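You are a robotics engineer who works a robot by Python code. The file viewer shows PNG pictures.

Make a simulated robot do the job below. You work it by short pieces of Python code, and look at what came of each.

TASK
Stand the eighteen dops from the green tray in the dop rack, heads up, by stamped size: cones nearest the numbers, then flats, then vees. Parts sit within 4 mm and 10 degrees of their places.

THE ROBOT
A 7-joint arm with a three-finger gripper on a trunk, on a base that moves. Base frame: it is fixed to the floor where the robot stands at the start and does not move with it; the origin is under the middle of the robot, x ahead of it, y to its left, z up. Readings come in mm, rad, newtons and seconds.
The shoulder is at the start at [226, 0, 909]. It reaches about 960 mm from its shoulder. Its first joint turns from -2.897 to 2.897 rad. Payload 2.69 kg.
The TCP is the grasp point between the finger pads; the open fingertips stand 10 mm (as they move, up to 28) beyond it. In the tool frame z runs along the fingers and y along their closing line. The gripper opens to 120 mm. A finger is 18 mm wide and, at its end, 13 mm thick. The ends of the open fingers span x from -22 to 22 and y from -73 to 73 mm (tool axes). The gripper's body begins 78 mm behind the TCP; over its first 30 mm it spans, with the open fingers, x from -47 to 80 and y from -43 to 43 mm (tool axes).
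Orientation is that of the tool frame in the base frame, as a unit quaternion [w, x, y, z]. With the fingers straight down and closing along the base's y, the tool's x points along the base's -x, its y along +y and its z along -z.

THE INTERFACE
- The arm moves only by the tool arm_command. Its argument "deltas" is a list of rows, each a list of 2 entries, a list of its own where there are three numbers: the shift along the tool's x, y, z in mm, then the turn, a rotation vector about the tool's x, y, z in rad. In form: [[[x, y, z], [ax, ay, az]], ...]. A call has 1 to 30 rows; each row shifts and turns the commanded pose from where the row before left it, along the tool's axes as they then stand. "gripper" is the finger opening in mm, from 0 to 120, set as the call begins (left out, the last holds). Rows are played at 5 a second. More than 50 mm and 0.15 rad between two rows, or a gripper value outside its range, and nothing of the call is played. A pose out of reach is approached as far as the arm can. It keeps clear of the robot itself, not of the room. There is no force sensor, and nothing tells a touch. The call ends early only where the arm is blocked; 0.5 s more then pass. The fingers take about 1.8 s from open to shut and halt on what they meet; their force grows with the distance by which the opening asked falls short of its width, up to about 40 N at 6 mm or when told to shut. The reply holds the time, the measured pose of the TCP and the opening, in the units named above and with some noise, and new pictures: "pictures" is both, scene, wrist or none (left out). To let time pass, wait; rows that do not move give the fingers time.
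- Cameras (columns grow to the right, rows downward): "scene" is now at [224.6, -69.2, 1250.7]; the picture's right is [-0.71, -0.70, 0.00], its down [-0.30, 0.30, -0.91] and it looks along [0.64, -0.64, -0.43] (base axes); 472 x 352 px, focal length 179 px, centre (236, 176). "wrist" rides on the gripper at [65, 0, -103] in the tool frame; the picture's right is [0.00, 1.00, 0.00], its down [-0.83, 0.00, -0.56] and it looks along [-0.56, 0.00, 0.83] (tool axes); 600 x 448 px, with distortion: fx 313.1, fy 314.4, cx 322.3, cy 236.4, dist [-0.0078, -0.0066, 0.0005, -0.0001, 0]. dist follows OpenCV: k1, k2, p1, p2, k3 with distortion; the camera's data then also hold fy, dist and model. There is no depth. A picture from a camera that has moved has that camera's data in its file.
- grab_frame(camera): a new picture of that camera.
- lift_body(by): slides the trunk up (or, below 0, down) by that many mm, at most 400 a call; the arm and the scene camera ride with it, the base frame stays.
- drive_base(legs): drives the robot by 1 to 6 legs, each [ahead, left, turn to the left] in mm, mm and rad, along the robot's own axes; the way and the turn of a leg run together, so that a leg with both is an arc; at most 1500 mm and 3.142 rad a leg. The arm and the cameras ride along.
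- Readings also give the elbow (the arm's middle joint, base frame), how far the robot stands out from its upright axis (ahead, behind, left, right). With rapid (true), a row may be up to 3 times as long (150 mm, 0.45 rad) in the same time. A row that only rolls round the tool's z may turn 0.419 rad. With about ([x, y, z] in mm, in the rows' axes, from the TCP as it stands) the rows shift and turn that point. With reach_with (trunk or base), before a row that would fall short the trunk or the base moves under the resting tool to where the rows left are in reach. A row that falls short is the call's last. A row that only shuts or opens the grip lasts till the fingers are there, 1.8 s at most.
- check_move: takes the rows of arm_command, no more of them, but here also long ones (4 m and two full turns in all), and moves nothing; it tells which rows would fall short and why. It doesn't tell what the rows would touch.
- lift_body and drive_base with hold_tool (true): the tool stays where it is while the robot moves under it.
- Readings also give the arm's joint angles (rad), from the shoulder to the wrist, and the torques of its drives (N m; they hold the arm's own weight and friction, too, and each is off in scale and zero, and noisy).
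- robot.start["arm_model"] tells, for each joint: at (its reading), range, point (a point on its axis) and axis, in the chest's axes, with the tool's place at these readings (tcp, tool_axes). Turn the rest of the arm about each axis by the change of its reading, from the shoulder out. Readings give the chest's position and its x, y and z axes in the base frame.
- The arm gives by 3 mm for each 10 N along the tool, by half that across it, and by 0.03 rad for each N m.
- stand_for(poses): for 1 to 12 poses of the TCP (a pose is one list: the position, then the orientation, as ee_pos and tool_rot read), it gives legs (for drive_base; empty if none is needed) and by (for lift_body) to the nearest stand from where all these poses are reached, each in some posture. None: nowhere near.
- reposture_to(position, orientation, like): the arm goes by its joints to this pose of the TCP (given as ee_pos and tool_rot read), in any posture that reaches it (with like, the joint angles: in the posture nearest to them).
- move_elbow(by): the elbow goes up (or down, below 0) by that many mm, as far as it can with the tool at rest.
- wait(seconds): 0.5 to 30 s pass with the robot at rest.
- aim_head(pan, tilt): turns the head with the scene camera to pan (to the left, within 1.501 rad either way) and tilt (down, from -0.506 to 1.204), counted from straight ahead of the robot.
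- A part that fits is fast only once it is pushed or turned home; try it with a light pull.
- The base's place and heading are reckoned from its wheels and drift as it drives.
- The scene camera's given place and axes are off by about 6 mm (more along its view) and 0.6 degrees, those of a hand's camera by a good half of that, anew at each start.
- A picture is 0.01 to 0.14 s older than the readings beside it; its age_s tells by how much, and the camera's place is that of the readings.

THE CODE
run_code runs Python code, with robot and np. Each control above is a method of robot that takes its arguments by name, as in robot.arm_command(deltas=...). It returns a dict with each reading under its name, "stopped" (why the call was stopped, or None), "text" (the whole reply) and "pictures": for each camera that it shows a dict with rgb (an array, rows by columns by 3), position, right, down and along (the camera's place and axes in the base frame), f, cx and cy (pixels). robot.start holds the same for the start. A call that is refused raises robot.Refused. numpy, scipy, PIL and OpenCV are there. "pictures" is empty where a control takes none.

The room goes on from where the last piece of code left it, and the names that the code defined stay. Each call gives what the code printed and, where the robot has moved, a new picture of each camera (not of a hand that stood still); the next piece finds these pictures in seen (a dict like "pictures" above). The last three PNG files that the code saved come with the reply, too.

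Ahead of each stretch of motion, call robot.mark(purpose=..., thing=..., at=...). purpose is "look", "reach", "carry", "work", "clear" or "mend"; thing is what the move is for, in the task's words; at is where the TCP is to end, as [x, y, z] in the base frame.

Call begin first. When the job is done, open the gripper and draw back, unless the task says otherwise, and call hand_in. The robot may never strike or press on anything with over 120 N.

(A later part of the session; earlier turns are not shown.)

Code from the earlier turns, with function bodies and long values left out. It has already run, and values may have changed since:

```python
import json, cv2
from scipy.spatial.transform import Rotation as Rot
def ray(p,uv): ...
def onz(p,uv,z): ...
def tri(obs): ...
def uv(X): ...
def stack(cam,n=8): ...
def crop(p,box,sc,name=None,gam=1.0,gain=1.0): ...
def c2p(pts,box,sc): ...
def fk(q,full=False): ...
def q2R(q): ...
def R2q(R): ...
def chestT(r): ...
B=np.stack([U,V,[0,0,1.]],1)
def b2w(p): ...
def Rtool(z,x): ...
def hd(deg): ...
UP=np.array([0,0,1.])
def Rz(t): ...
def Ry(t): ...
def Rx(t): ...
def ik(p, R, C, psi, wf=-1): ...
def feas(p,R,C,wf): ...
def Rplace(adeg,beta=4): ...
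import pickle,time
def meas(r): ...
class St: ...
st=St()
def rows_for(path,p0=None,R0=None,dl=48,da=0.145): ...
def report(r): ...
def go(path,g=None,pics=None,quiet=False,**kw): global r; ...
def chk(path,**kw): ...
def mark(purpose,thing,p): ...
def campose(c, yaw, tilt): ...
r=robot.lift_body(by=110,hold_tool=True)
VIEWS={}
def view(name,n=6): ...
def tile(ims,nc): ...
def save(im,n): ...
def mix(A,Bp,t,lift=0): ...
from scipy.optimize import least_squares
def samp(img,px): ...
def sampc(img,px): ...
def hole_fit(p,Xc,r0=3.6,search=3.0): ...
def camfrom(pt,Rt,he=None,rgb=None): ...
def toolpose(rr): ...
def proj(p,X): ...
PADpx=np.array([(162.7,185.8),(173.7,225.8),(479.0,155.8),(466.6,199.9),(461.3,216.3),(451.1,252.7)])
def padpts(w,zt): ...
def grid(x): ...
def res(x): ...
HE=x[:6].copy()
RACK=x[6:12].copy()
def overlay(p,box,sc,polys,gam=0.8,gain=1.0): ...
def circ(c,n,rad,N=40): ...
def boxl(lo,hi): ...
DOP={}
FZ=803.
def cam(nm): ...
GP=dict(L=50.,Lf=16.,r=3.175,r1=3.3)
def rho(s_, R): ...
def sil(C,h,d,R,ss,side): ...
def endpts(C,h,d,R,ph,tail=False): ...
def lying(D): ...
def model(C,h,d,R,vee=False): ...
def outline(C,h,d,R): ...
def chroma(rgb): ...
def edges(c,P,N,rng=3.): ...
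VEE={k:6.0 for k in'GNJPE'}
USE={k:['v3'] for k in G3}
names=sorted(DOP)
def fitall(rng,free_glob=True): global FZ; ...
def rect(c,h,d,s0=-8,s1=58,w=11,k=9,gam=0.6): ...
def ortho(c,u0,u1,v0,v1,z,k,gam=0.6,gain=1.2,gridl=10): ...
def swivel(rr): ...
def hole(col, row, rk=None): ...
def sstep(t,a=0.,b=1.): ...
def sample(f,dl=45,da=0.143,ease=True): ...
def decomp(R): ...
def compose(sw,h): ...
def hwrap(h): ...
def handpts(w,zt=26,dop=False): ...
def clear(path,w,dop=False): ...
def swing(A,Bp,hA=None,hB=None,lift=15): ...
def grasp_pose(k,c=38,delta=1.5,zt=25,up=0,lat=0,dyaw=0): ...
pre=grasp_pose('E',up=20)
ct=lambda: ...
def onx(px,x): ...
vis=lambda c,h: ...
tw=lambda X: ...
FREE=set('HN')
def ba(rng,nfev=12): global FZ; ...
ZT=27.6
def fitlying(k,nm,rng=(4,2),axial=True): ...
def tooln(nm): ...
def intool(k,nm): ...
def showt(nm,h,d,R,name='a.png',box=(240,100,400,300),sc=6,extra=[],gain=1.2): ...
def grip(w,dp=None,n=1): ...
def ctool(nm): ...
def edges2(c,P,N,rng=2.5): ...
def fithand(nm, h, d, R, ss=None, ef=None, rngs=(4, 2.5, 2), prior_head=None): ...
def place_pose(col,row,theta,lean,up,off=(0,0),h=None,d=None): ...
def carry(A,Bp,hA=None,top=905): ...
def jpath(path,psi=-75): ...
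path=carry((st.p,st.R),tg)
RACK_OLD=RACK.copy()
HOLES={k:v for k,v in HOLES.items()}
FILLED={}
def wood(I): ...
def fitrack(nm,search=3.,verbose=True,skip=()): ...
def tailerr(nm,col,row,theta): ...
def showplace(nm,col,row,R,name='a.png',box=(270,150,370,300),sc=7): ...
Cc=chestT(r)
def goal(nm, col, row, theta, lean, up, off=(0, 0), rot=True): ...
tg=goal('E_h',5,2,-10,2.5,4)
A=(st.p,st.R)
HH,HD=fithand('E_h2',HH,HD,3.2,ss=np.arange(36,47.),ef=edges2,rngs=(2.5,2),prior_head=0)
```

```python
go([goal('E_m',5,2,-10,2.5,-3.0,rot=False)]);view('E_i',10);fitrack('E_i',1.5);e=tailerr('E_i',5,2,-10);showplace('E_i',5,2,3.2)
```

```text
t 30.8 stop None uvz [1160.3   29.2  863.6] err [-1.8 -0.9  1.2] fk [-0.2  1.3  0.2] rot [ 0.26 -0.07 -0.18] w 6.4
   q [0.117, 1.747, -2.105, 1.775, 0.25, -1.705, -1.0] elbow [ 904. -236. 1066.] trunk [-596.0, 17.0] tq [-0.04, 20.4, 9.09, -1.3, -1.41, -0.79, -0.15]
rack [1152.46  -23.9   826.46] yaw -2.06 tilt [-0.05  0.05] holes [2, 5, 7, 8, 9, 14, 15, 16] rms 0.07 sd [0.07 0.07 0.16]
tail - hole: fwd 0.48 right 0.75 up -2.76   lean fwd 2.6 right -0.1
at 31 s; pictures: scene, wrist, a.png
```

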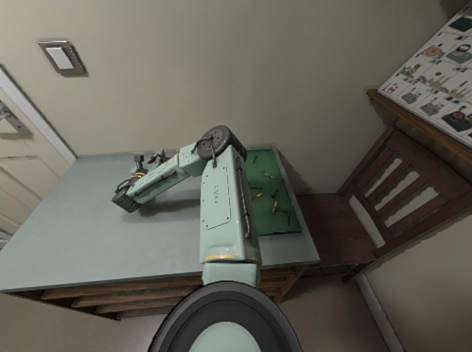

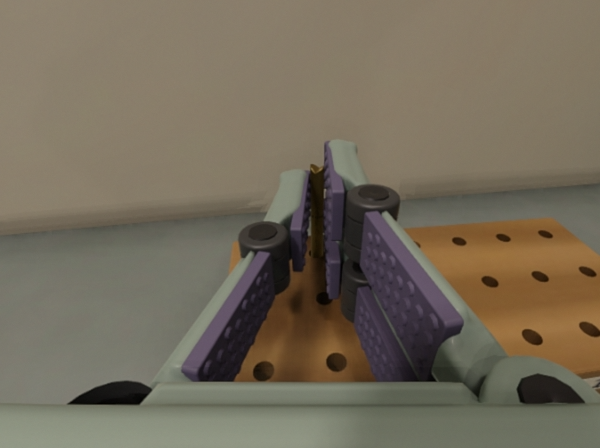

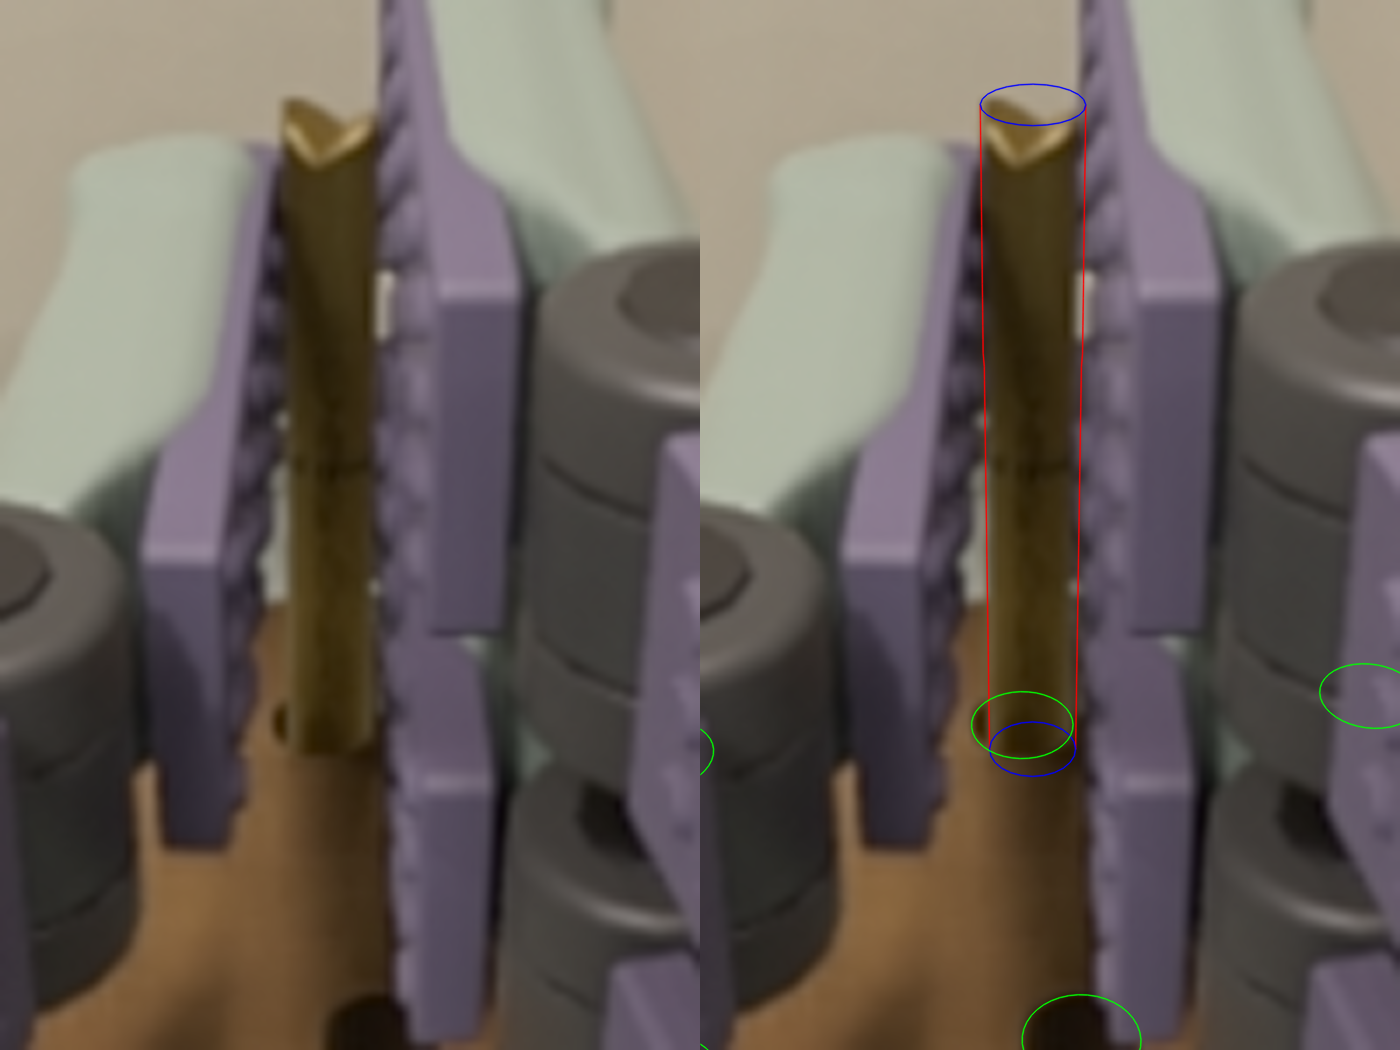

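```python
tg=goal('E_i',5,2,-10,2.5,-11,off=(-0.2,0),rot=False);m=tg[0].copy();m[2]=st.p[2]-3
go([(m,tg[1]),tg]);view('E_j',10);fitrack('E_j',1.5);e=tailerr('E_j',5,2,-10);showplace('E_j',5,2,3.2)
```

```text
t 31.6 stop None uvz [1163.2   29.1  853.9] err [ 1.6 -1.9 -0.2] fk [0.4 0.4 0.2] rot [-0.05 -0.22 -0.21] w 6.4
   q [0.112, 1.733, -2.115, 1.766, 0.241, -1.705, -0.995] elbow [ 902. -236. 1062.] trunk [-596.0, 17.0] tq [0.13, 20.02, 8.86, -1.18, -1.5, -0.82, -0.05]
rack [1153.78  -24.07  824.92] yaw -2.25 tilt [-0.07 -0.02] holes [2, 5, 8, 9, 14, 15, 16] rms 0.04 sd [0.06 0.06 0.15]
tail - hole: fwd 0.36 right 0.66 up -10.24   lean fwd 2.6 right -0.2
at 32 s; pictures: scene, wrist, a.png
```

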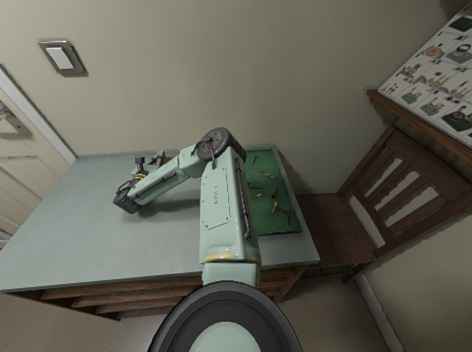

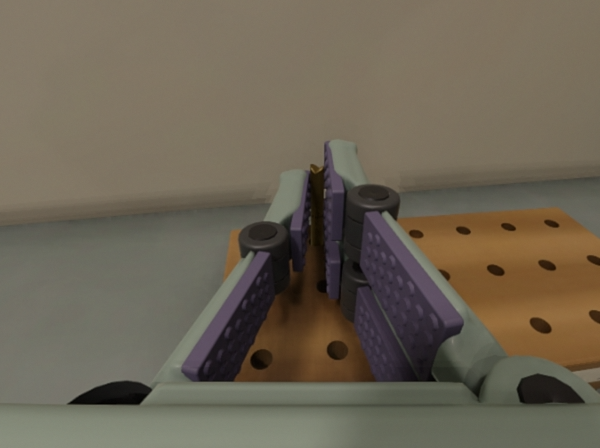

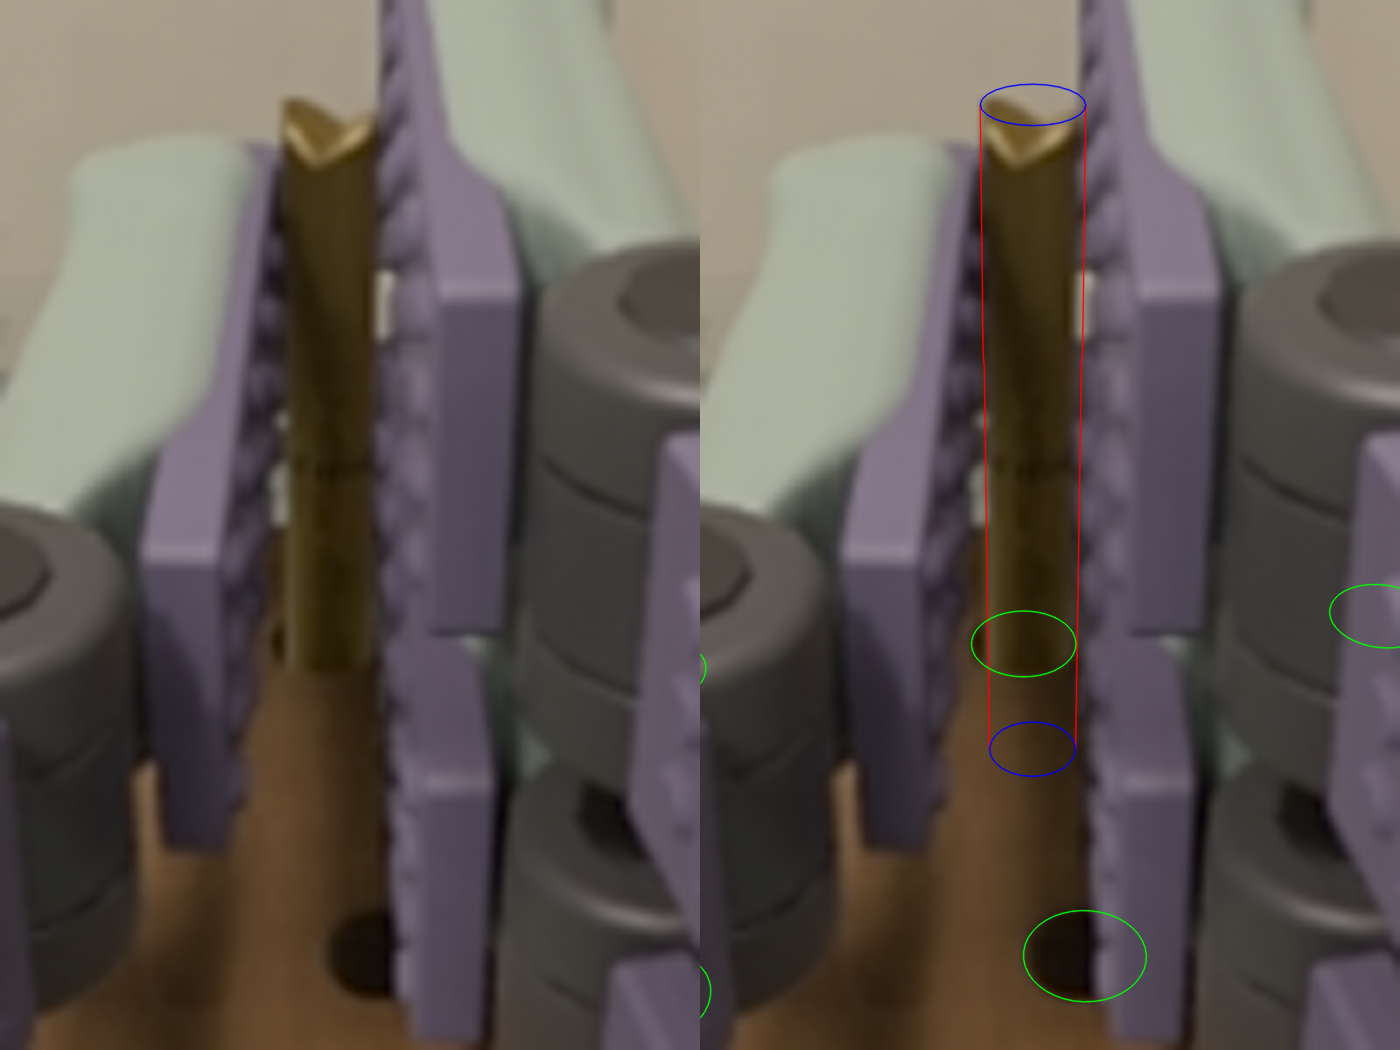

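```python
mark('clear','6.4 vee dop',st.p-hd(-10)*25+UP*20)
grip(12,n=1);view('E_o',10);fitrack('E_o',1.5)
def standing(nm,items,name='a.png',box=(250,140,390,300),sc=6,depth=18):
    c=cam(nm);pl=[]
    for (col,row),R in items:pl+=outline(c['position'],hole(col,row)+UP*(50-depth),UP,R)
    save(np.hstack([crop(c,box,sc,None,0.7,1.2),overlay(c,box,sc,pl,0.7,1.2)]),name)
standing('E_o',[((5,2),3.2)],box=(265,150,375,290))
```

```text
t 32.8 stop None uvz [1163.2   29.1  853.9] err [ 1.6 -1.9 -0.2] fk [ 0.6 -0.2  0.2] rot [-0.05 -0.22 -0.21] w 12.0
   q [0.113, 1.733, -2.115, 1.766, 0.241, -1.705, -0.995] elbow [ 902. -236. 1062.] trunk [-596.0, 17.0] tq [0.13, 20.64, 8.82, -2.12, -1.46, -0.87, -0.07]
rack [1153.88  -24.33  824.92] yaw -2.29 tilt [-0.07 -0.01] holes [2, 5, 6, 8, 9, 14, 15, 16] rms 0.04 sd [0.05 0.04 0.11]
at 33 s; pictures: scene, wrist, a.png
```

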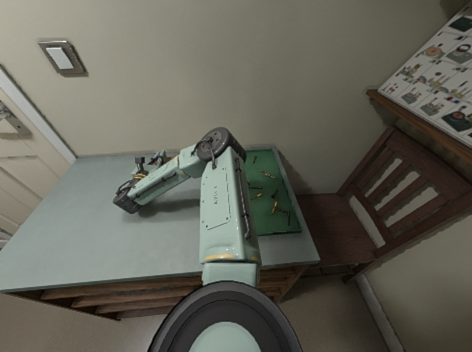

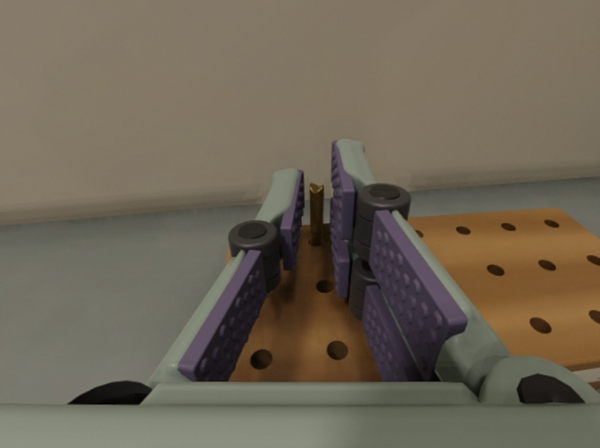

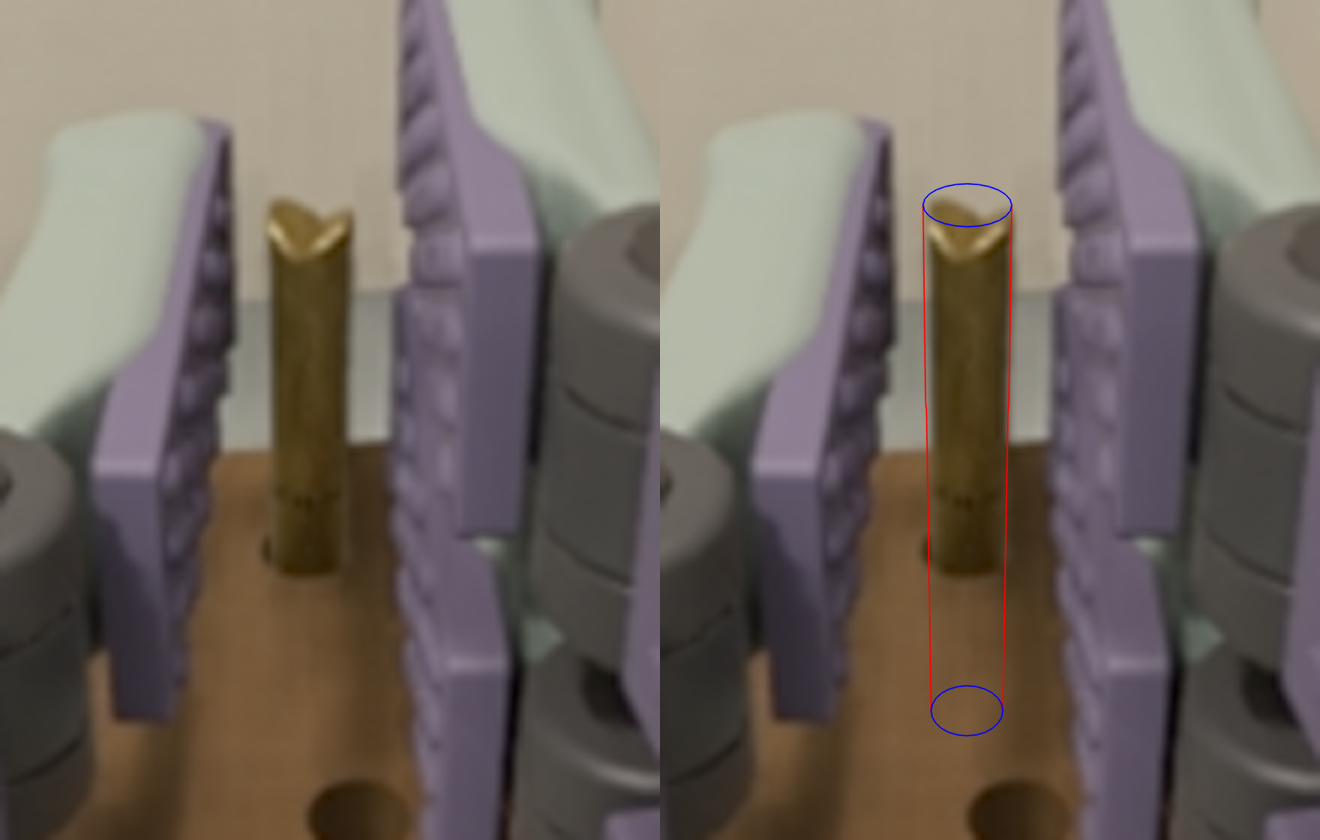

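```python
import inspect
FILLED[2*7+5]=3.2
_ba=ba
def ba2(rng):
    cur=RACK.copy();RACK[:]=RACK_OLD
    try: so=_ba(rng,8)
    finally: RACK_OLD[:]=RACK;RACK[:]=cur
    return so
def boxdist(P,lo,hi): return np.linalg.norm(np.maximum(np.maximum(np.array(lo)-P,P-np.array(hi)),0),axis=-1)
def hand_boxes(w):
    y=w/2
    return [((4,y,-19),(22,y+13,ZT)),((-22,y,-19),(-4,y+13,ZT)),((-9,-y-13,-19),(9,-y,ZT)),((-23,y+2,-33),(23,y+19,-15)),((-10,-y-19,-33),(10,-y-2,-15)),
            ((-22,y+4,-55),(22,y+24,-33)),((-9,-y-24,-55),(9,-y-4,-33)),((-22,14,-78),(22,38,-55)),((-9,-38,-78),(9,-14,-55)),((-26,-43,-135),(26,43,-78)),((-47,-12,-130),(-26,12,-98)),((45,-14,-125),(82,14,-90))]
def doppts(h,d,R):
    ss=np.linspace(0,50,18);return h-ss[:,None]*d,rho(ss,R)[0]
GONE={'E'}
def gaps(poses,w,skip=(),held=None,tray=True):
    # least distance of the hand from standing dops, lying dops and tray walls
    obs={'hole%d'%k:doppts(grid(RACK)[k]+UP*32,UP,R) for k,R in FILLED.items() if k not in skip}
    if tray:
        obs.update({k:doppts(*lying(DOP[k]),DOP[k]['R']) for k in DOP if k not in GONE and k not in skip})
        us=np.arange(810,1226,2.);vs=np.arange(-463,-252,2.)
        for nm_,pts in(('wallL',np.c_[us,0*us-252.8]),('wallR',np.c_[us,0*us-462]),('wallF',np.c_[0*vs+812,vs]),('wallB',np.c_[0*vs+1224,vs])):
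            P=np.vstack([np.c_[pts,0*pts[:,0]+z]@B.T for z in(806,816)]);obs[nm_]=(P,np.zeros(len(P)))
    bx=hand_boxes(w)+([((-40,-3.5,21),(14,3.5,29))] if held else []);out={}
    fine=[poses[0]]+[mix(x,y,t) for x,y in zip(poses[:-1],poses[1:]) for t in(0.33,0.67,1)]
    for k,(P,rad) in obs.items():
        m=1e9
        for x in fine:
            Q=(P-x[0])@x[1]
            if np.linalg.norm(Q,axis=1).min()>170:continue
            m=min(m,min((boxdist(Q,lo,hi)-rad).min() for lo,hi in bx))
        if m<12:out[k]=round(float(m),1)
    return out
def carry(A,Bp,hA=None,top=912):
    sa,ha=decomp(A[1]);sb,hb=decomp(Bp[1]);ha=hwrap(ha) if hA is None else hA;hb=hb%360 if hb%360>200 else hb%360+360
    big=np.clip((abs(hb-ha)-90)/200,0,1);t1=0.38-0.1*big;t2=0.66+0.1*big
    def f(t):
        p=A[0]+(Bp[0]-A[0])*sstep(t,0.08,0.86);zt=max(top,Bp[0][2]+2)
        p[2]=A[0][2]+(zt-A[0][2])*(1-(1-min(t/t1,1))**2)+(Bp[0][2]-zt)*sstep(t,t2,1.0)
        lin=lambda a_,b_:np.clip((t-a_)/(b_-a_),0,1)
        return p,compose(sa+(sb-sa)*(0.6*lin(0.14,0.93)+0.4*sstep(t,0.14,0.93)),ha+(hb-ha)*lin(0.06,0.86))
    return f
def fetch(pre,hA=None,back=13):
    z=st.R[:,2]*[1,1,0];z/=np.linalg.norm(z)
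    w1=(st.p-z*back+UP*2,st.R);w2=(st.p-z*(back+9)+UP*24,st.R);f=carry(pre,w2,hA)
    return [w1,w2]+sample(lambda t:f(1-t))
def usein(nm,skip=()):
    c=cam(nm);used=[]
    for k in DOP:
        if k in GONE or k in skip or k not in names:continue
        h,d=lying(DOP[k]);m=h-25*d
        if not vis(c,m) or np.linalg.norm(m-c['position'])>260:continue
        P,N=model(c['position'],h,d,DOP[k]['R'],VEE.get(k,False));ok=edges(c,P,N,4)[2]
        if ok.sum()>=14 and nm not in USE[k]:USE[k]=USE[k]+[nm];used.append(k)
    print('landmarks',''.join(used))
def showall(nm,name='b.png'):
    c=cam(nm);save(overlay(c,(0,0,600,400),2.4,sum([outline(c['position'],*lying(DOP[k]),DOP[k]['R']) for k in DOP if k not in GONE and vis(c,lying(DOP[k])[0])],[]),0.7),name)
DOP['J']['h']=lying(DOP['J'])[0]+lying(DOP['J'])[1]*(-1.5)
print(gaps([grasp_pose('J',c=34,delta=1,zt=ZT,up=1)],20,skip='J'))
pre=grasp_pose('J',c=34,delta=1,zt=ZT,up=18);path=fetch(pre);clear(path,20);print(gaps([(st.p,st.R)]+path,12));chk(path)
mark('clear','6.4 vee dop',path[1][0]);go(path[:2],quiet=True)
mark('reach','13 vee dop',pre[0]-UP*17);go(path[2:],g=20);view('J_pre',8);showall('J_pre')
```

```text
Traceback (most recent call last):
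  File "code39", line 61, in <module>
    print(gaps([grasp_pose('J',c=34,delta=1,zt=ZT,up=1)],20,skip='J'))
          ~~~~^^^^^^^^^^^^^^^^^^^^^^^^^^^^^^^^^^^^^^^^^^^^^^^^^^^^^^^
  File "code39", line 20, in gaps
    obs={'hole%d'%k:doppts(grid(RACK)[k]+UP*32,UP,R) for k,R in FILLED.items() if k not in skip}
                                                                                  ^^^^^^^^^^^^^
TypeError: 'in <string>' requires string as left operand, not int
at 33 s; pictures: none, as the robot has not moved
```

```python
print(gaps([grasp_pose('J',c=34,delta=1,zt=ZT,up=1)],20,skip=['J']))
pre=grasp_pose('J',c=34,delta=1,zt=ZT,up=18);path=fetch(pre);clear(path,20);gp=gaps([(st.p,st.R)]+path,12);print(gp);chk(path)
assert min(gp.values())>1.5
mark('clear','6.4 vee dop',path[1][0]);go(path[:2],quiet=True)
mark('reach','13 vee dop',pre[0]-UP*17);go(path[2:],g=20);view('J_pre',8);showall('J_pre')
```

```text
{'K': 4.5}
lowest z per row [816. 838. 856. 868. 872. 874. 874. 872. 872. 872. 873. 874. 876. 877. 875. 870. 860. 840. 822.]  max u 1179.0
{'hole19': 2.6, 'J': 6.6, 'K': 11.8}
19 rows: every row is in reach
t 37.9 stop None uvz [ 996.1 -364.2  847.3] err [-2.3 -0.5 -1.5] fk [-1.5  1.1 -0.8] rot [ 0.07  0.23 -0.1 ] w 19.7
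   q [1.258, 1.627, -1.445, 1.902, 1.674, -1.66, -0.845] elbow [ 693. -559. 1046.] trunk [-596.0, 17.0] tq [-0.09, 16.55, 11.06, -1.23, 0.06, 0.03, -0.18]
at 38 s; pictures: scene, wrist, b.png
```

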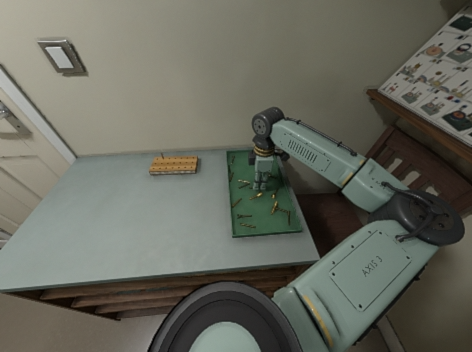

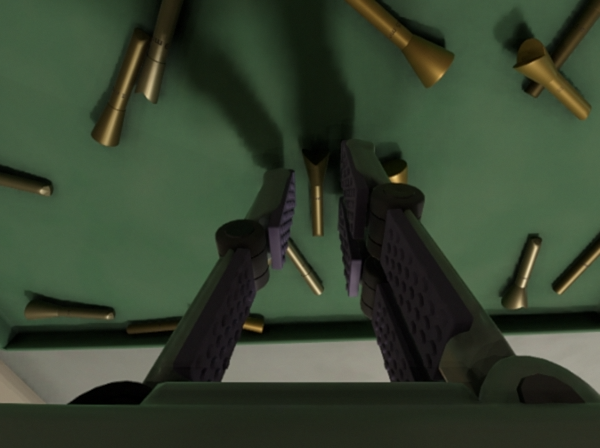

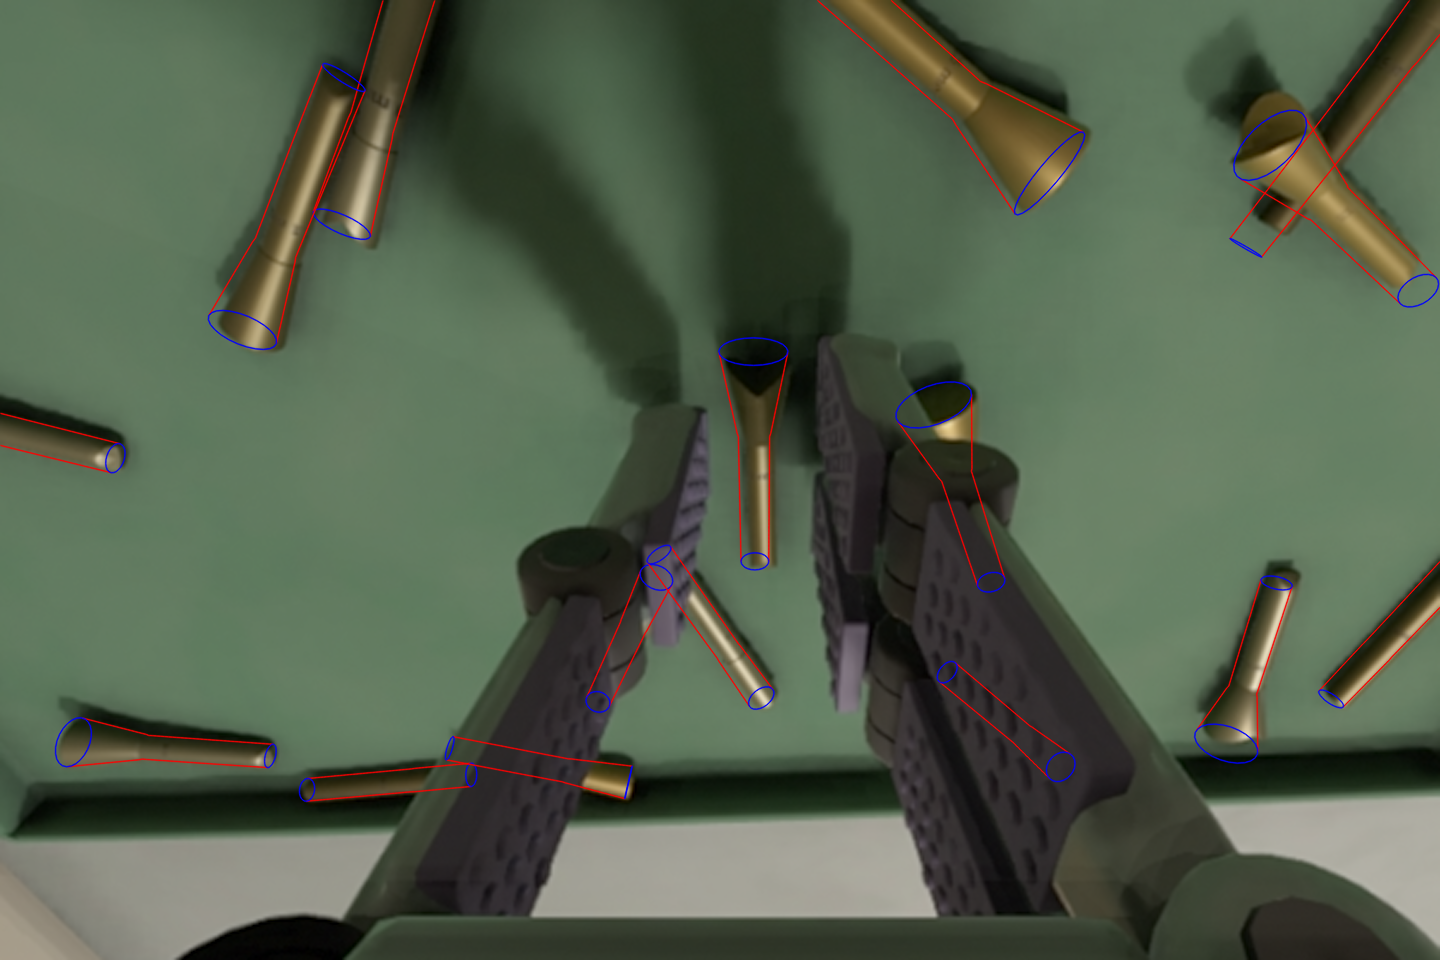

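```python
usein('J_pre');ba2(4);ba2(2);print(VIEWS['J_pre']['d'])
def rects(items,name='a.png',nc=2,k=10):
    ims=[]
    for kk,nm in items:
        c=cam(nm);h,d=lying(DOP[kk]);I=rect(c,h,d,k=k);mid=h-25*d;n=np.cross(d,c['position']-mid);n/=np.linalg.norm(n);e=np.cross(n,d);w=c['position']-mid
        # ticks: where the near-side surface at 0, 25.5, 32 and 50 mm would show
        for s_,rr in((0,0),(25.5,3.175),(32,3.3),(50,0)):
            X=h-(50-s_)*d+e*np.sign(e@w)*rr;t=((mid-c['position'])@e)/((X-c['position'])@e);Y=c['position']+t*(X-c['position']);x=int((58-(h-Y)@d)*k)
            I[:25,max(x,0):x+1]=(255,0,0);I[-25:,max(x,0):x+1]=(255,0,0)
        cv2.putText(I,kk+' '+nm,(4,50),0,0.7,(255,255,255),2);ims.append(I)
    save(tile(ims,nc),name)
rects([('J','J_pre'),('J','v3'),('P','J_pre'),('P','v3'),('O','J_pre'),('O','v3'),('N','J_pre'),('N','v3'),('L','J_pre'),('K','v3'),('G','J_pre'),('G','v3')])
```

```text
landmarks LNJIPQCF
244 FZ 802.72 +-0.57 he [-3.82  1.27  1.06] [-0.02  0.44 -0.22] rack [1138.3  -116.17  824.35] [-0.069 26.011 29.998] [60.025 10.016 -0.057]
228 FZ 802.73 +-0.57 he [-3.78  1.26  0.99] [-0.02  0.45 -0.23] rack [1138.23 -116.16  824.39] [-0.069 26.011 29.997] [60.062 10.013 -0.043]
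[ 0.907 -0.371 -0.131 -0.     0.     0.001]
at 38 s; pictures: a.png
```

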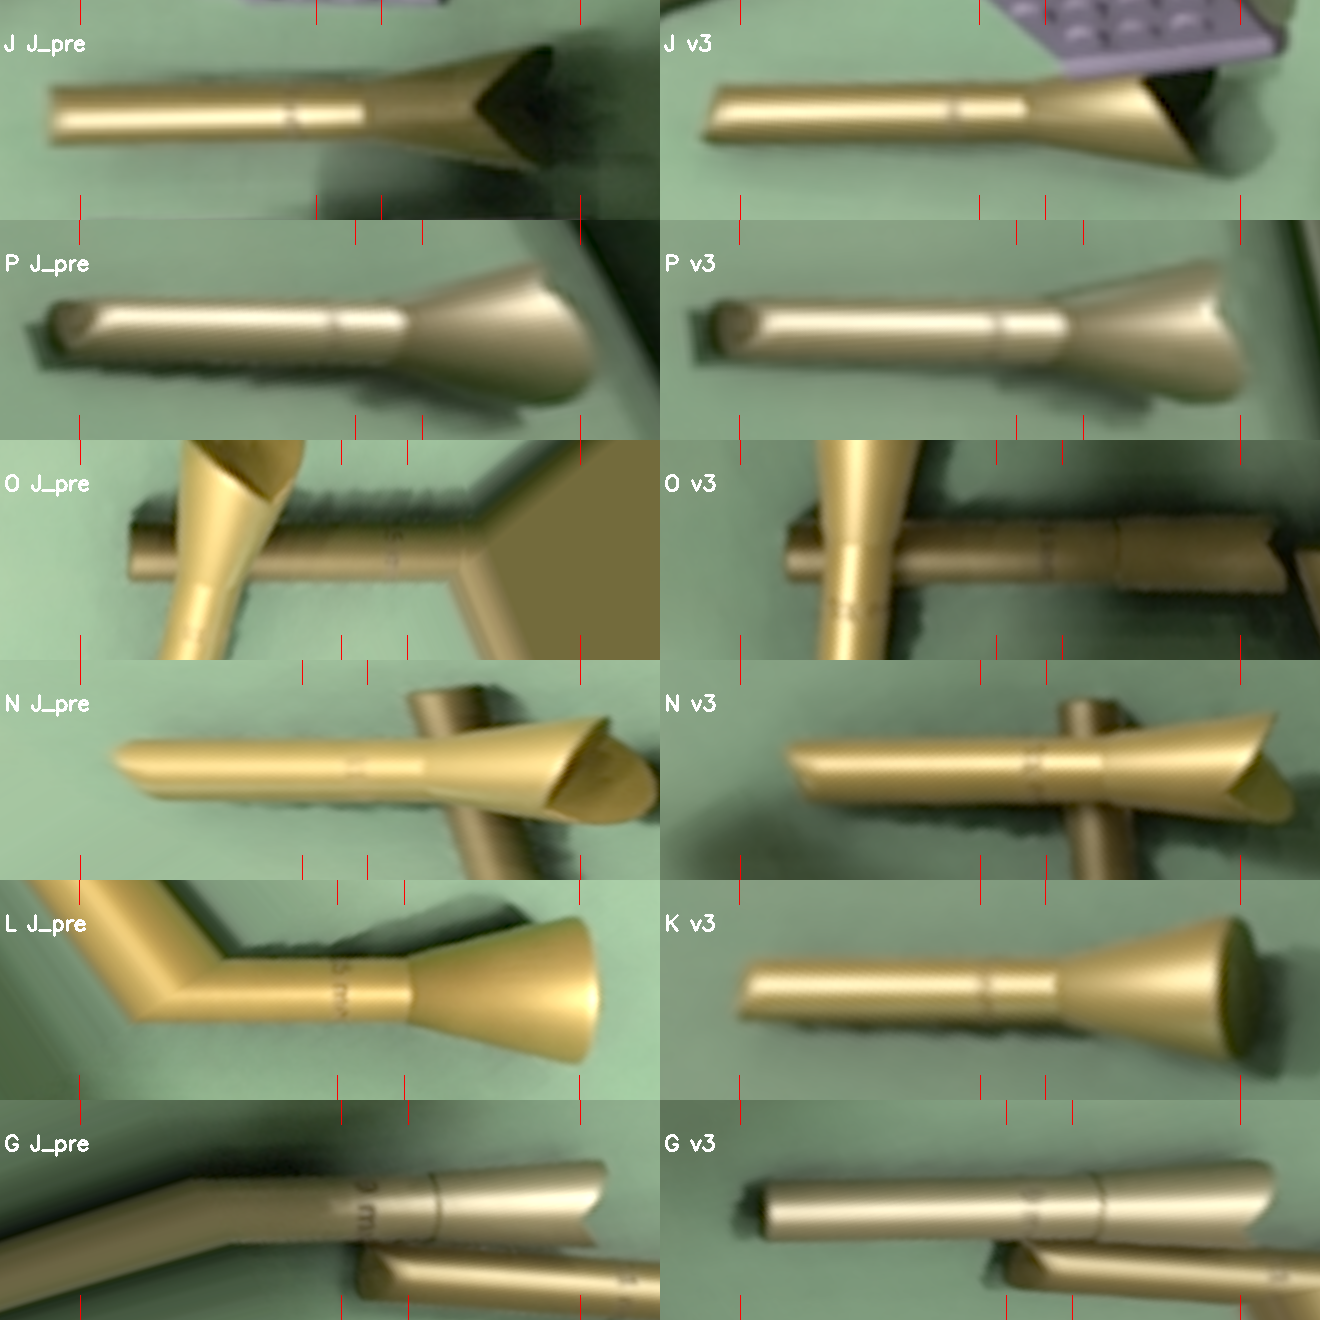

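```python
GP['Lf']=17.
def shift(k,ds):
    h,d=lying(DOP[k]);DOP[k]['h']=h+d*ds;DOP[k]['ax']=DOP[k]['h'].copy()
    if k in FREE:DOP[k]['dz']=DOP[k].get('dz',0)+d[2]*ds
for k,ds in dict(J=-2.9,P=-2.3,O=4.6,N=4.8,G=2.1,E=0).items():shift(k,ds)
def ba2(rng,nfev=8,show=True):
    VN=sorted(set(sum(USE.values(),[]))|set(HOLES));ks=[k for k in DOP if USE.get(k)]
    cams={nm:cam(nm) for nm in VN};obs=[]
    for nm in VN:
        if 'm' not in VIEWS[nm]:VIEWS[nm]['m']=chroma(VIEWS[nm]['rgb'])
        cams[nm]['m']=VIEWS[nm]['m']
    for k in ks:
        h,d=lying(DOP[k])
        for nm in USE[k]:
            P,N=model(cams[nm]['position'],h,d,DOP[k]['R'],VEE.get(k,False));e,n,ok=edges(cams[nm],P,N,rng*(0.6 if nm=='v0' else 1));obs.append((k,nm,e,n,ok))
    iv={nm:16+6*i for i,nm in enumerate(VN)};ik_={k:16+6*len(VN)+5*i for i,k in enumerate(ks)};TP={nm:toolpose(VIEWS[nm]['r']) for nm in VN}
    def unpack(x):
        global FZ
        FZ=x[0]
        for nm in VN:VIEWS[nm]['d']=x[iv[nm]:iv[nm]+6].copy()
        for k in ks:y=x[ik_[k]:ik_[k]+5];DOP[k].update(h=np.r_[y[:2],0],yaw=y[2],dz=y[3],dg=y[4])
    def blocks(x):
        unpack(x);he=x[1:7];G=grid(x[7:13]);gl=list(range(16));LY={k:lying(DOP[k]) for k in ks}
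        o=[(np.r_[he[:3]/3.5,he[3:]/0.006,(x[13]-60)/0.5,(x[14]-10)/0.4,x[15]/0.5,(x[11]-26)/0.03,(x[12]-30)/0.03,((proj(camfrom(np.zeros(3),np.eye(3),he),padpts(x[13],x[14]))-PADpx)/0.6).ravel(),(he-HE0)/HES],gl)];cs={}
        for nm in VN:
            pt,Rt=TP[nm];d=x[iv[nm]:iv[nm]+6];cs[nm]=camfrom(pt+d[:3],Rt@cv2.Rodrigues(d[3:])[0],he);cv=list(range(iv[nm],iv[nm]+6));o.append((np.r_[d[:3]/0.5,d[3:]/0.0012],cv))
            if nm in HOLES:o.append((((proj(cs[nm],G[HOLES[nm][0]])-HOLES[nm][1])/0.12).ravel(),gl+cv))
        for k in ks:
            i=ik_[k];y=x[i:i+5];fr=k in FREE;ax=(y[:2]-DOP[k]['ax'][:2])@LY[k][1][:2]/0.1 if 'ax' in DOP[k] else 0
            o.append((np.r_[(y[3]-50*y[4])/0.3 if fr else y[3]/0.02,(y[4]-x0[i+4]*fr)/(0.03 if fr else 0.0005),(y[:2]-x0[i:i+2])/2,ax],list(range(i,i+5))))
        for k,nm,e,n,ok in obs:
            h,d=LY[k];P,_=model(cs[nm]['position'],h,d,DOP[k]['R'],VEE.get(k,False));q=(((proj(cs[nm],P)-e)*n).sum(1)[ok]+x[15])/0.5
            o.append((0.6*np.sign(q)*np.sqrt(np.log1p(q*q)),gl+list(range(iv[nm],iv[nm]+6))+list(range(ik_[k],ik_[k]+5))))
        return o
    x0=np.r_[FZ,HE,RACK_OLD,60,10,0,np.concatenate([VIEWS[nm].get('d',np.zeros(6)) for nm in VN]),np.concatenate([[*DOP[k]['h'][:2],DOP[k]['yaw'],DOP[k].get('dz',0),DOP[k].get('dg',0)] for k in ks])]
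    bl=blocks(x0);Sp=np.zeros((sum(len(b[0]) for b in bl),len(x0)),bool);i=0
    for b,cols in bl:Sp[i:i+len(b),cols]=1;i+=len(b)
    groups=[[j] for j in range(16)]+[[iv[nm]+j for nm in VN] for j in range(6)]+[[ik_[k]+j for k in ks] for j in range(5)]
    f=lambda x:np.concatenate([b[0] for b in blocks(x)])
    x=x0.copy()
    for it in range(nfev):
        f0=f(x);J=np.zeros(Sp.shape)
        for g in groups:
            y=x.copy();y[g]+=1e-6;J[:,g]=((f(y)-f0)/1e-6)[:,None]*Sp[:,g]
        Hs=J.T@J;dx=-np.linalg.solve(Hs+1e-6*np.diag(np.diag(Hs)),J.T@f0);t=1
        while t>0.05 and (f(x+t*dx)**2).sum()>(f0**2).sum():t/=2
        x=x+t*dx
        if (f0**2).sum()-(f(x)**2).sum()<0.5:break
    unpack(x);HE[:]=x[1:7];RACK_OLD[:]=x[7:13]
    if show:print('FZ %.2f'%FZ,'he',HE[:3].round(2),np.degrees(HE[3:]).round(2))
HE0=HE.copy();HES=np.array([0.1,0.1,0.1,3e-4,3e-4,3e-4])
t0=time.time();ba2(2);print(time.time()-t0)
def descend(k,nm,c,delta,up,lat=0,dyaw=0,g=None):
    pt,Rt=tooln(nm);cp,cR=VIEWS[nm]['cmd'];p,R=grasp_pose(k,c,delta,ZT,up,lat,dyaw);Rn=R@Rt.T@cR;tp=cp+(p-pt);print('correction',(B.T@(tp-p)).round(1))
    go([(tp+UP*5,Rn),(tp,Rn)],g=g)
descend('J','J_pre',34,1,1.0);view('J_g',8);usein('J_g');ba2(3);ht,dt=intool('J','J_g');showt('J_g',ht,dt,6.5,box=(260,120,380,280),gain=1.6)
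```

```text
FZ 802.82 he [-3.78  1.26  0.99] [-0.02  0.45 -0.23]
3.7824857234954834
correction [ 0.8 -0.4  1.3]
t 38.6 stop None uvz [ 998.3 -362.4  832.9] err [-0.9  0.1 -0.2] fk [-1.3  0.1 -0.3] rot [0.04 0.22 0.04] w 19.7
   q [1.255, 1.604, -1.468, 1.901, 1.649, -1.648, -0.855] elbow [ 694. -560. 1035.] trunk [-596.0, 17.0] tq [0.39, 16.01, 9.86, -0.28, -0.05, 0.07, -0.14]
landmarks LNJHIPQACF
FZ 802.88 he [-3.79  1.24  0.99] [-0.02  0.45 -0.23]
in tool: head [15.93  0.22 23.43] tail [-33.9    0.33  27.59] tips above floor [2.21 2.94]
at 39 s; pictures: scene, wrist, a.png
```

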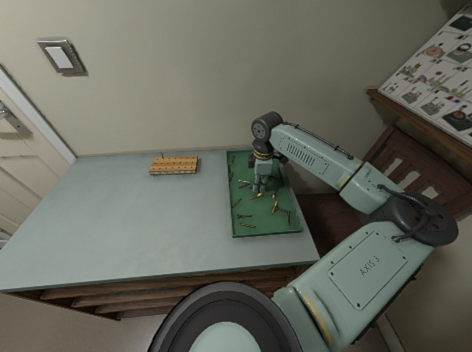

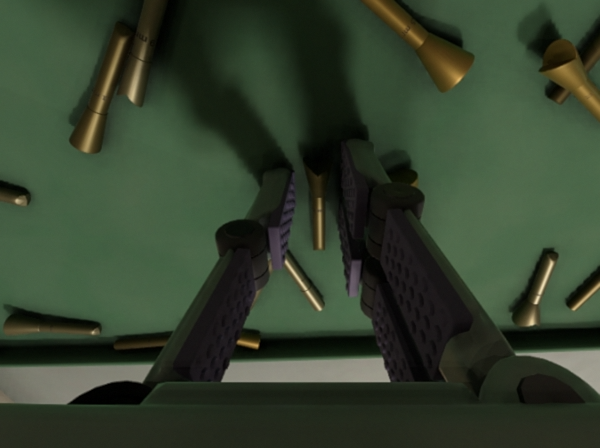

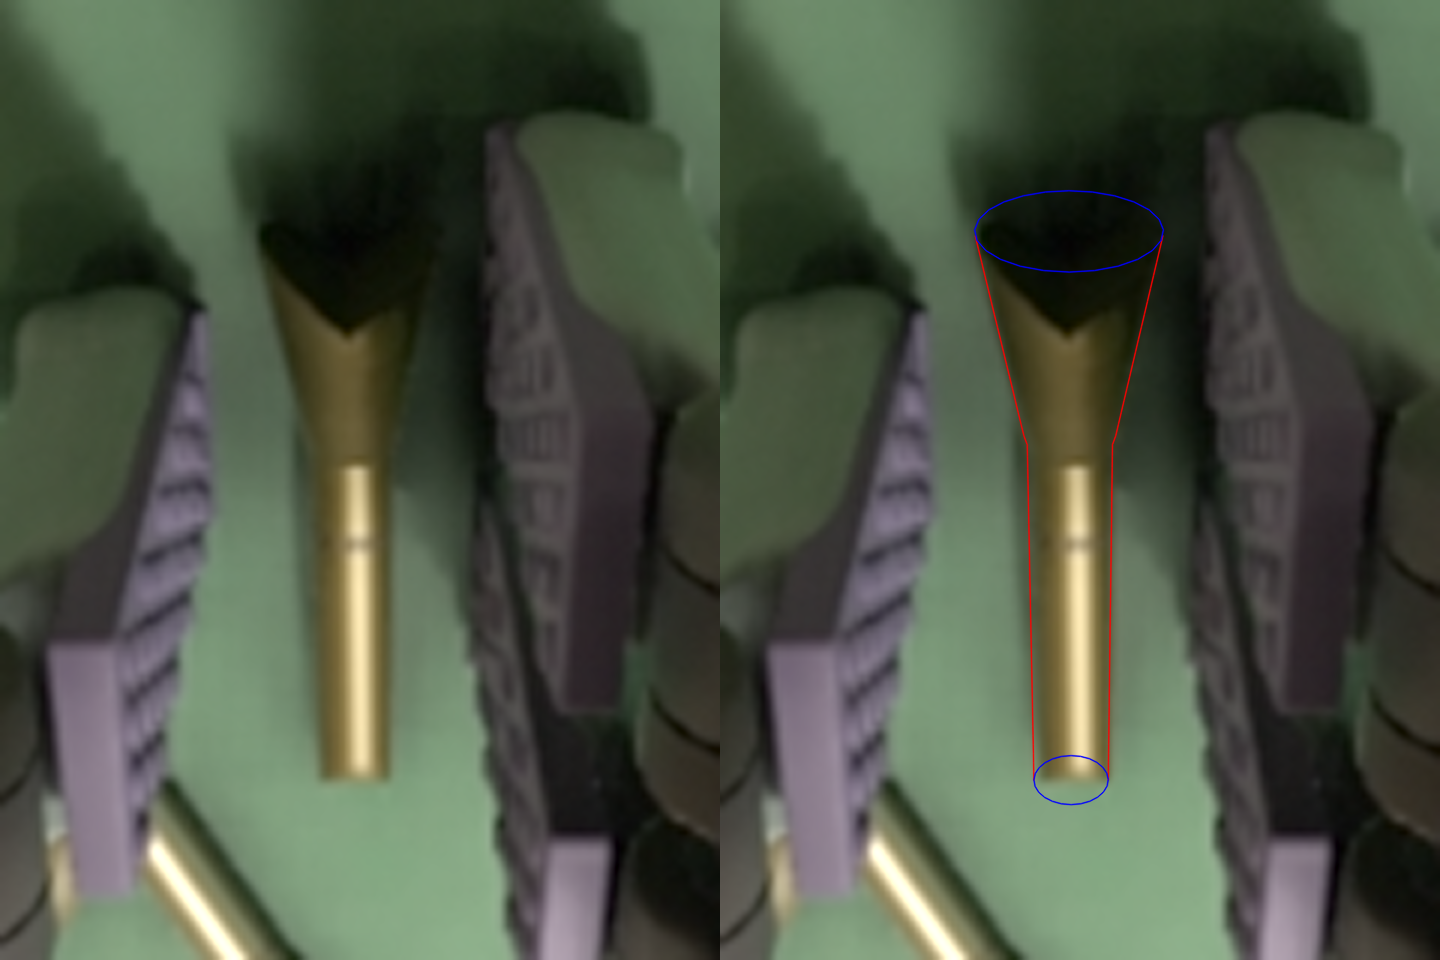

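```python
grip(0,-UP*1.7,n=2);view('J_c',8);usein('J_c',skip='J');ba2(3);ht,dt=intool('J','J_c')
def held_guess(ht,dt,R,c):
    # two-finger side touches rim and shank; the dop turns toward it
    t=ht-50*dt;w=r['width'];ang=(R-3.175)/(50-(c-22));h=ht.copy();h[1]=w/2-R;t[1]=h[1]+50*ang;return h,(h-t)/np.linalg.norm(h-t)
h_,d_=held_guess(ht,dt,6.5,34);print(h_,h_-50*d_);showt('J_c',h_,d_,6.5,box=(260,120,380,280),gain=1.6)
```

```text
t 39.3 stop None uvz [ 999.5 -362.4  832.1] err [0.3 0.1 0.7] fk [-0.4  0.9  0.4] rot [-0.02  0.32  0.04] w 11.5
   q [1.251, 1.602, -1.47, 1.897, 1.648, -1.648, -0.855] elbow [ 695. -558. 1035.] trunk [-596.0, 17.0] tq [-0.3, 16.56, 10.37, -0.6, -0.11, 0.29, -0.08]
landmarks LNKIPQACF
FZ 802.93 he [-3.79  1.24  0.99] [-0.02  0.45 -0.23]
in tool: head [15.8   0.74 22.19] tail [-34.03   0.91  26.31] tips above floor [0.97 1.67]
[15.796 -0.75  22.189] [-33.844   3.608  26.299]
at 39 s; pictures: scene, wrist, a.png
```

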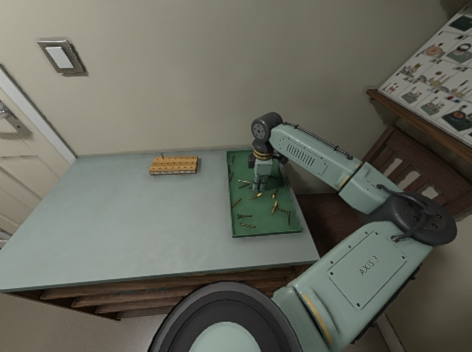

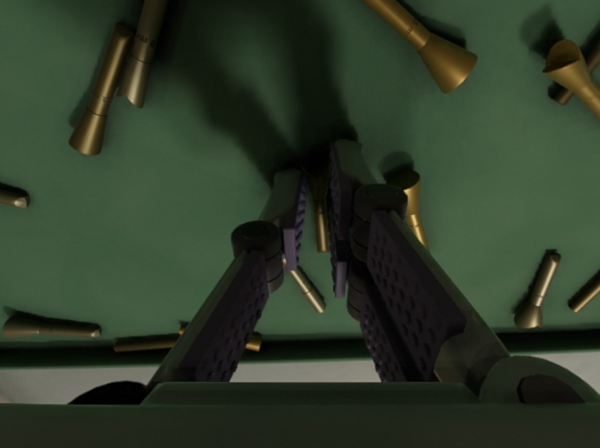

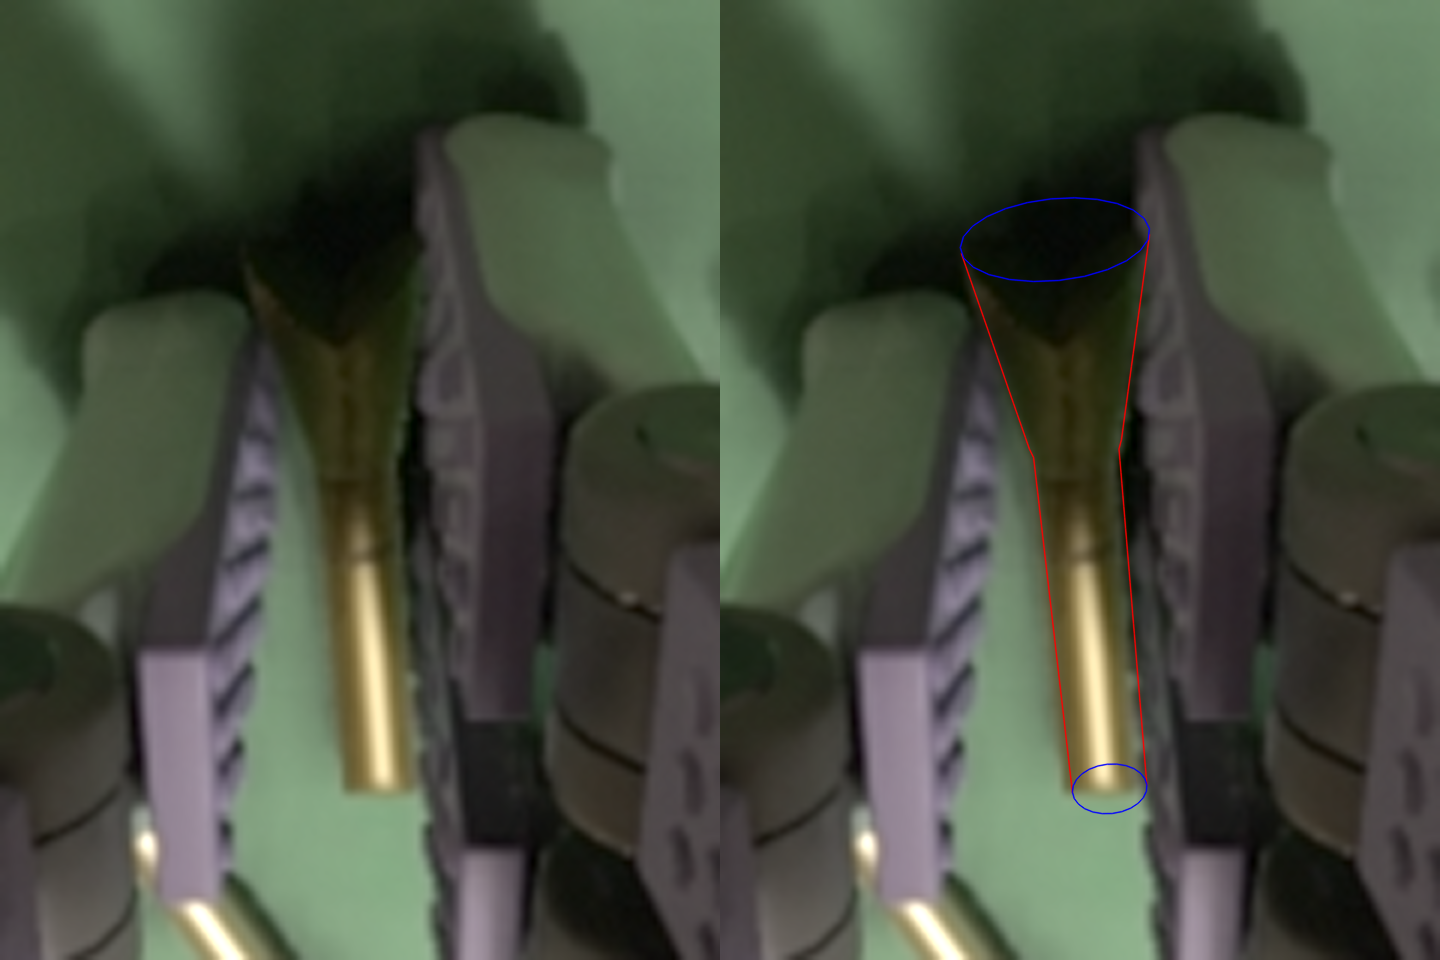

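```python
GONE.add('J')
HH,HD=fithand('J_c',h_,d_,6.5,ss=np.arange(22,46.),ef=edges2,rngs=(3,2),prior_head=h_[1])
def maxdepth(col,row,theta,lean,w):
    p,R=place_pose(col,row,theta,lean,0);c=np.array([[-22,y,z] for y in(w/2,w/2+15) for z in(ZT,-19)]+[[-23,w/2+20,-25]]);return (c@R.T+p)[:,2].min()-RACK[2]
def tohole(k,col,row,theta,lean,up=6,hA=None):
    w=r['width'];tg=place_pose(col,row,theta,lean,up);path=sample(carry((st.p,st.R),tg,hA));md=maxdepth(col,row,theta,lean,w);fin=place_pose(col,row,theta,lean,-min(md-1.3,11))
    clear(path+[fin],w,True);gp=gaps([(st.p,st.R)]+path+[fin],w,held=True);print('max depth %.1f'%md,gp,'q',ik(*fin,chestT(r),np.radians(-65)).round(2));chk(path);return path,fin,gp
def athole(k,nm,col,row,theta,ss=np.arange(30,46.),search=4,fit=True):
    global HH,HD
    view(nm,8);fitrack(nm,search)
    if fit:HH,HD=fithand(nm,HH,HD,DOP[k]['R'],ss=ss,ef=edges2,rngs=(2,1.5),prior_head=HH[1])
    e=tailerr(nm,col,row,theta);showplace(nm,col,row,DOP[k]['R']);return e
RACK[:4]=np.r_[b2w([1153.3,-24,825.5]),np.radians(-2.2)]
path,fin,gp=tohole('J',1,2,-5,1.5)
mark('carry','13 vee dop',fin[0]);go(path);e=athole('J','J_h',1,2,-5)
```

```text
hand fit: n 24 24 cost 6.9 bias -0.04 head [15.8  -0.68 22.19] tail [-33.89   3.12  26.3 ]
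lowest z per row [831. 854. 867. 875. 878. 878. 876. 874. 874. 873. 871. 869. 865. 857. 847. 835. 826. 811.]  max u 1188.0
max depth 10.3 {'K': 10.0, 'I': 8.3} q [ 0.47  1.74 -2.08  2.02  0.05 -1.56 -0.96]
17 rows: every row is in reach
t 43.1 stop None uvz [1158.9  -75.5  867.5] err [-0.  -0.8 -0.7] fk [-0.8 -1.3 -2.1] rot [0.09 0.07 0.11] w 11.5
   q [0.503, 1.73, -2.035, 2.037, 0.049, -1.557, -1.007] elbow [ 877. -369. 1064.] trunk [-596.0, 17.0] tq [-0.18, 18.13, 10.22, -0.23, -1.57, -0.64, -0.03]
rack [1153.03  -24.72  825.97] yaw -2.26 tilt [-0.09  0.05] holes [11, 12, 13, 18, 20] rms 0.03 sd [0.18 0.09 0.26]
hand fit: n 16 16 cost 9.9 bias 0.39 head [15.8  -0.7  22.19] tail [-33.89   3.09  26.3 ]
tail - hole: fwd -0.02 right 0.27 up 4.16   lean fwd 1.4 right -0.0
at 43 s; pictures: scene, wrist, a.png
```

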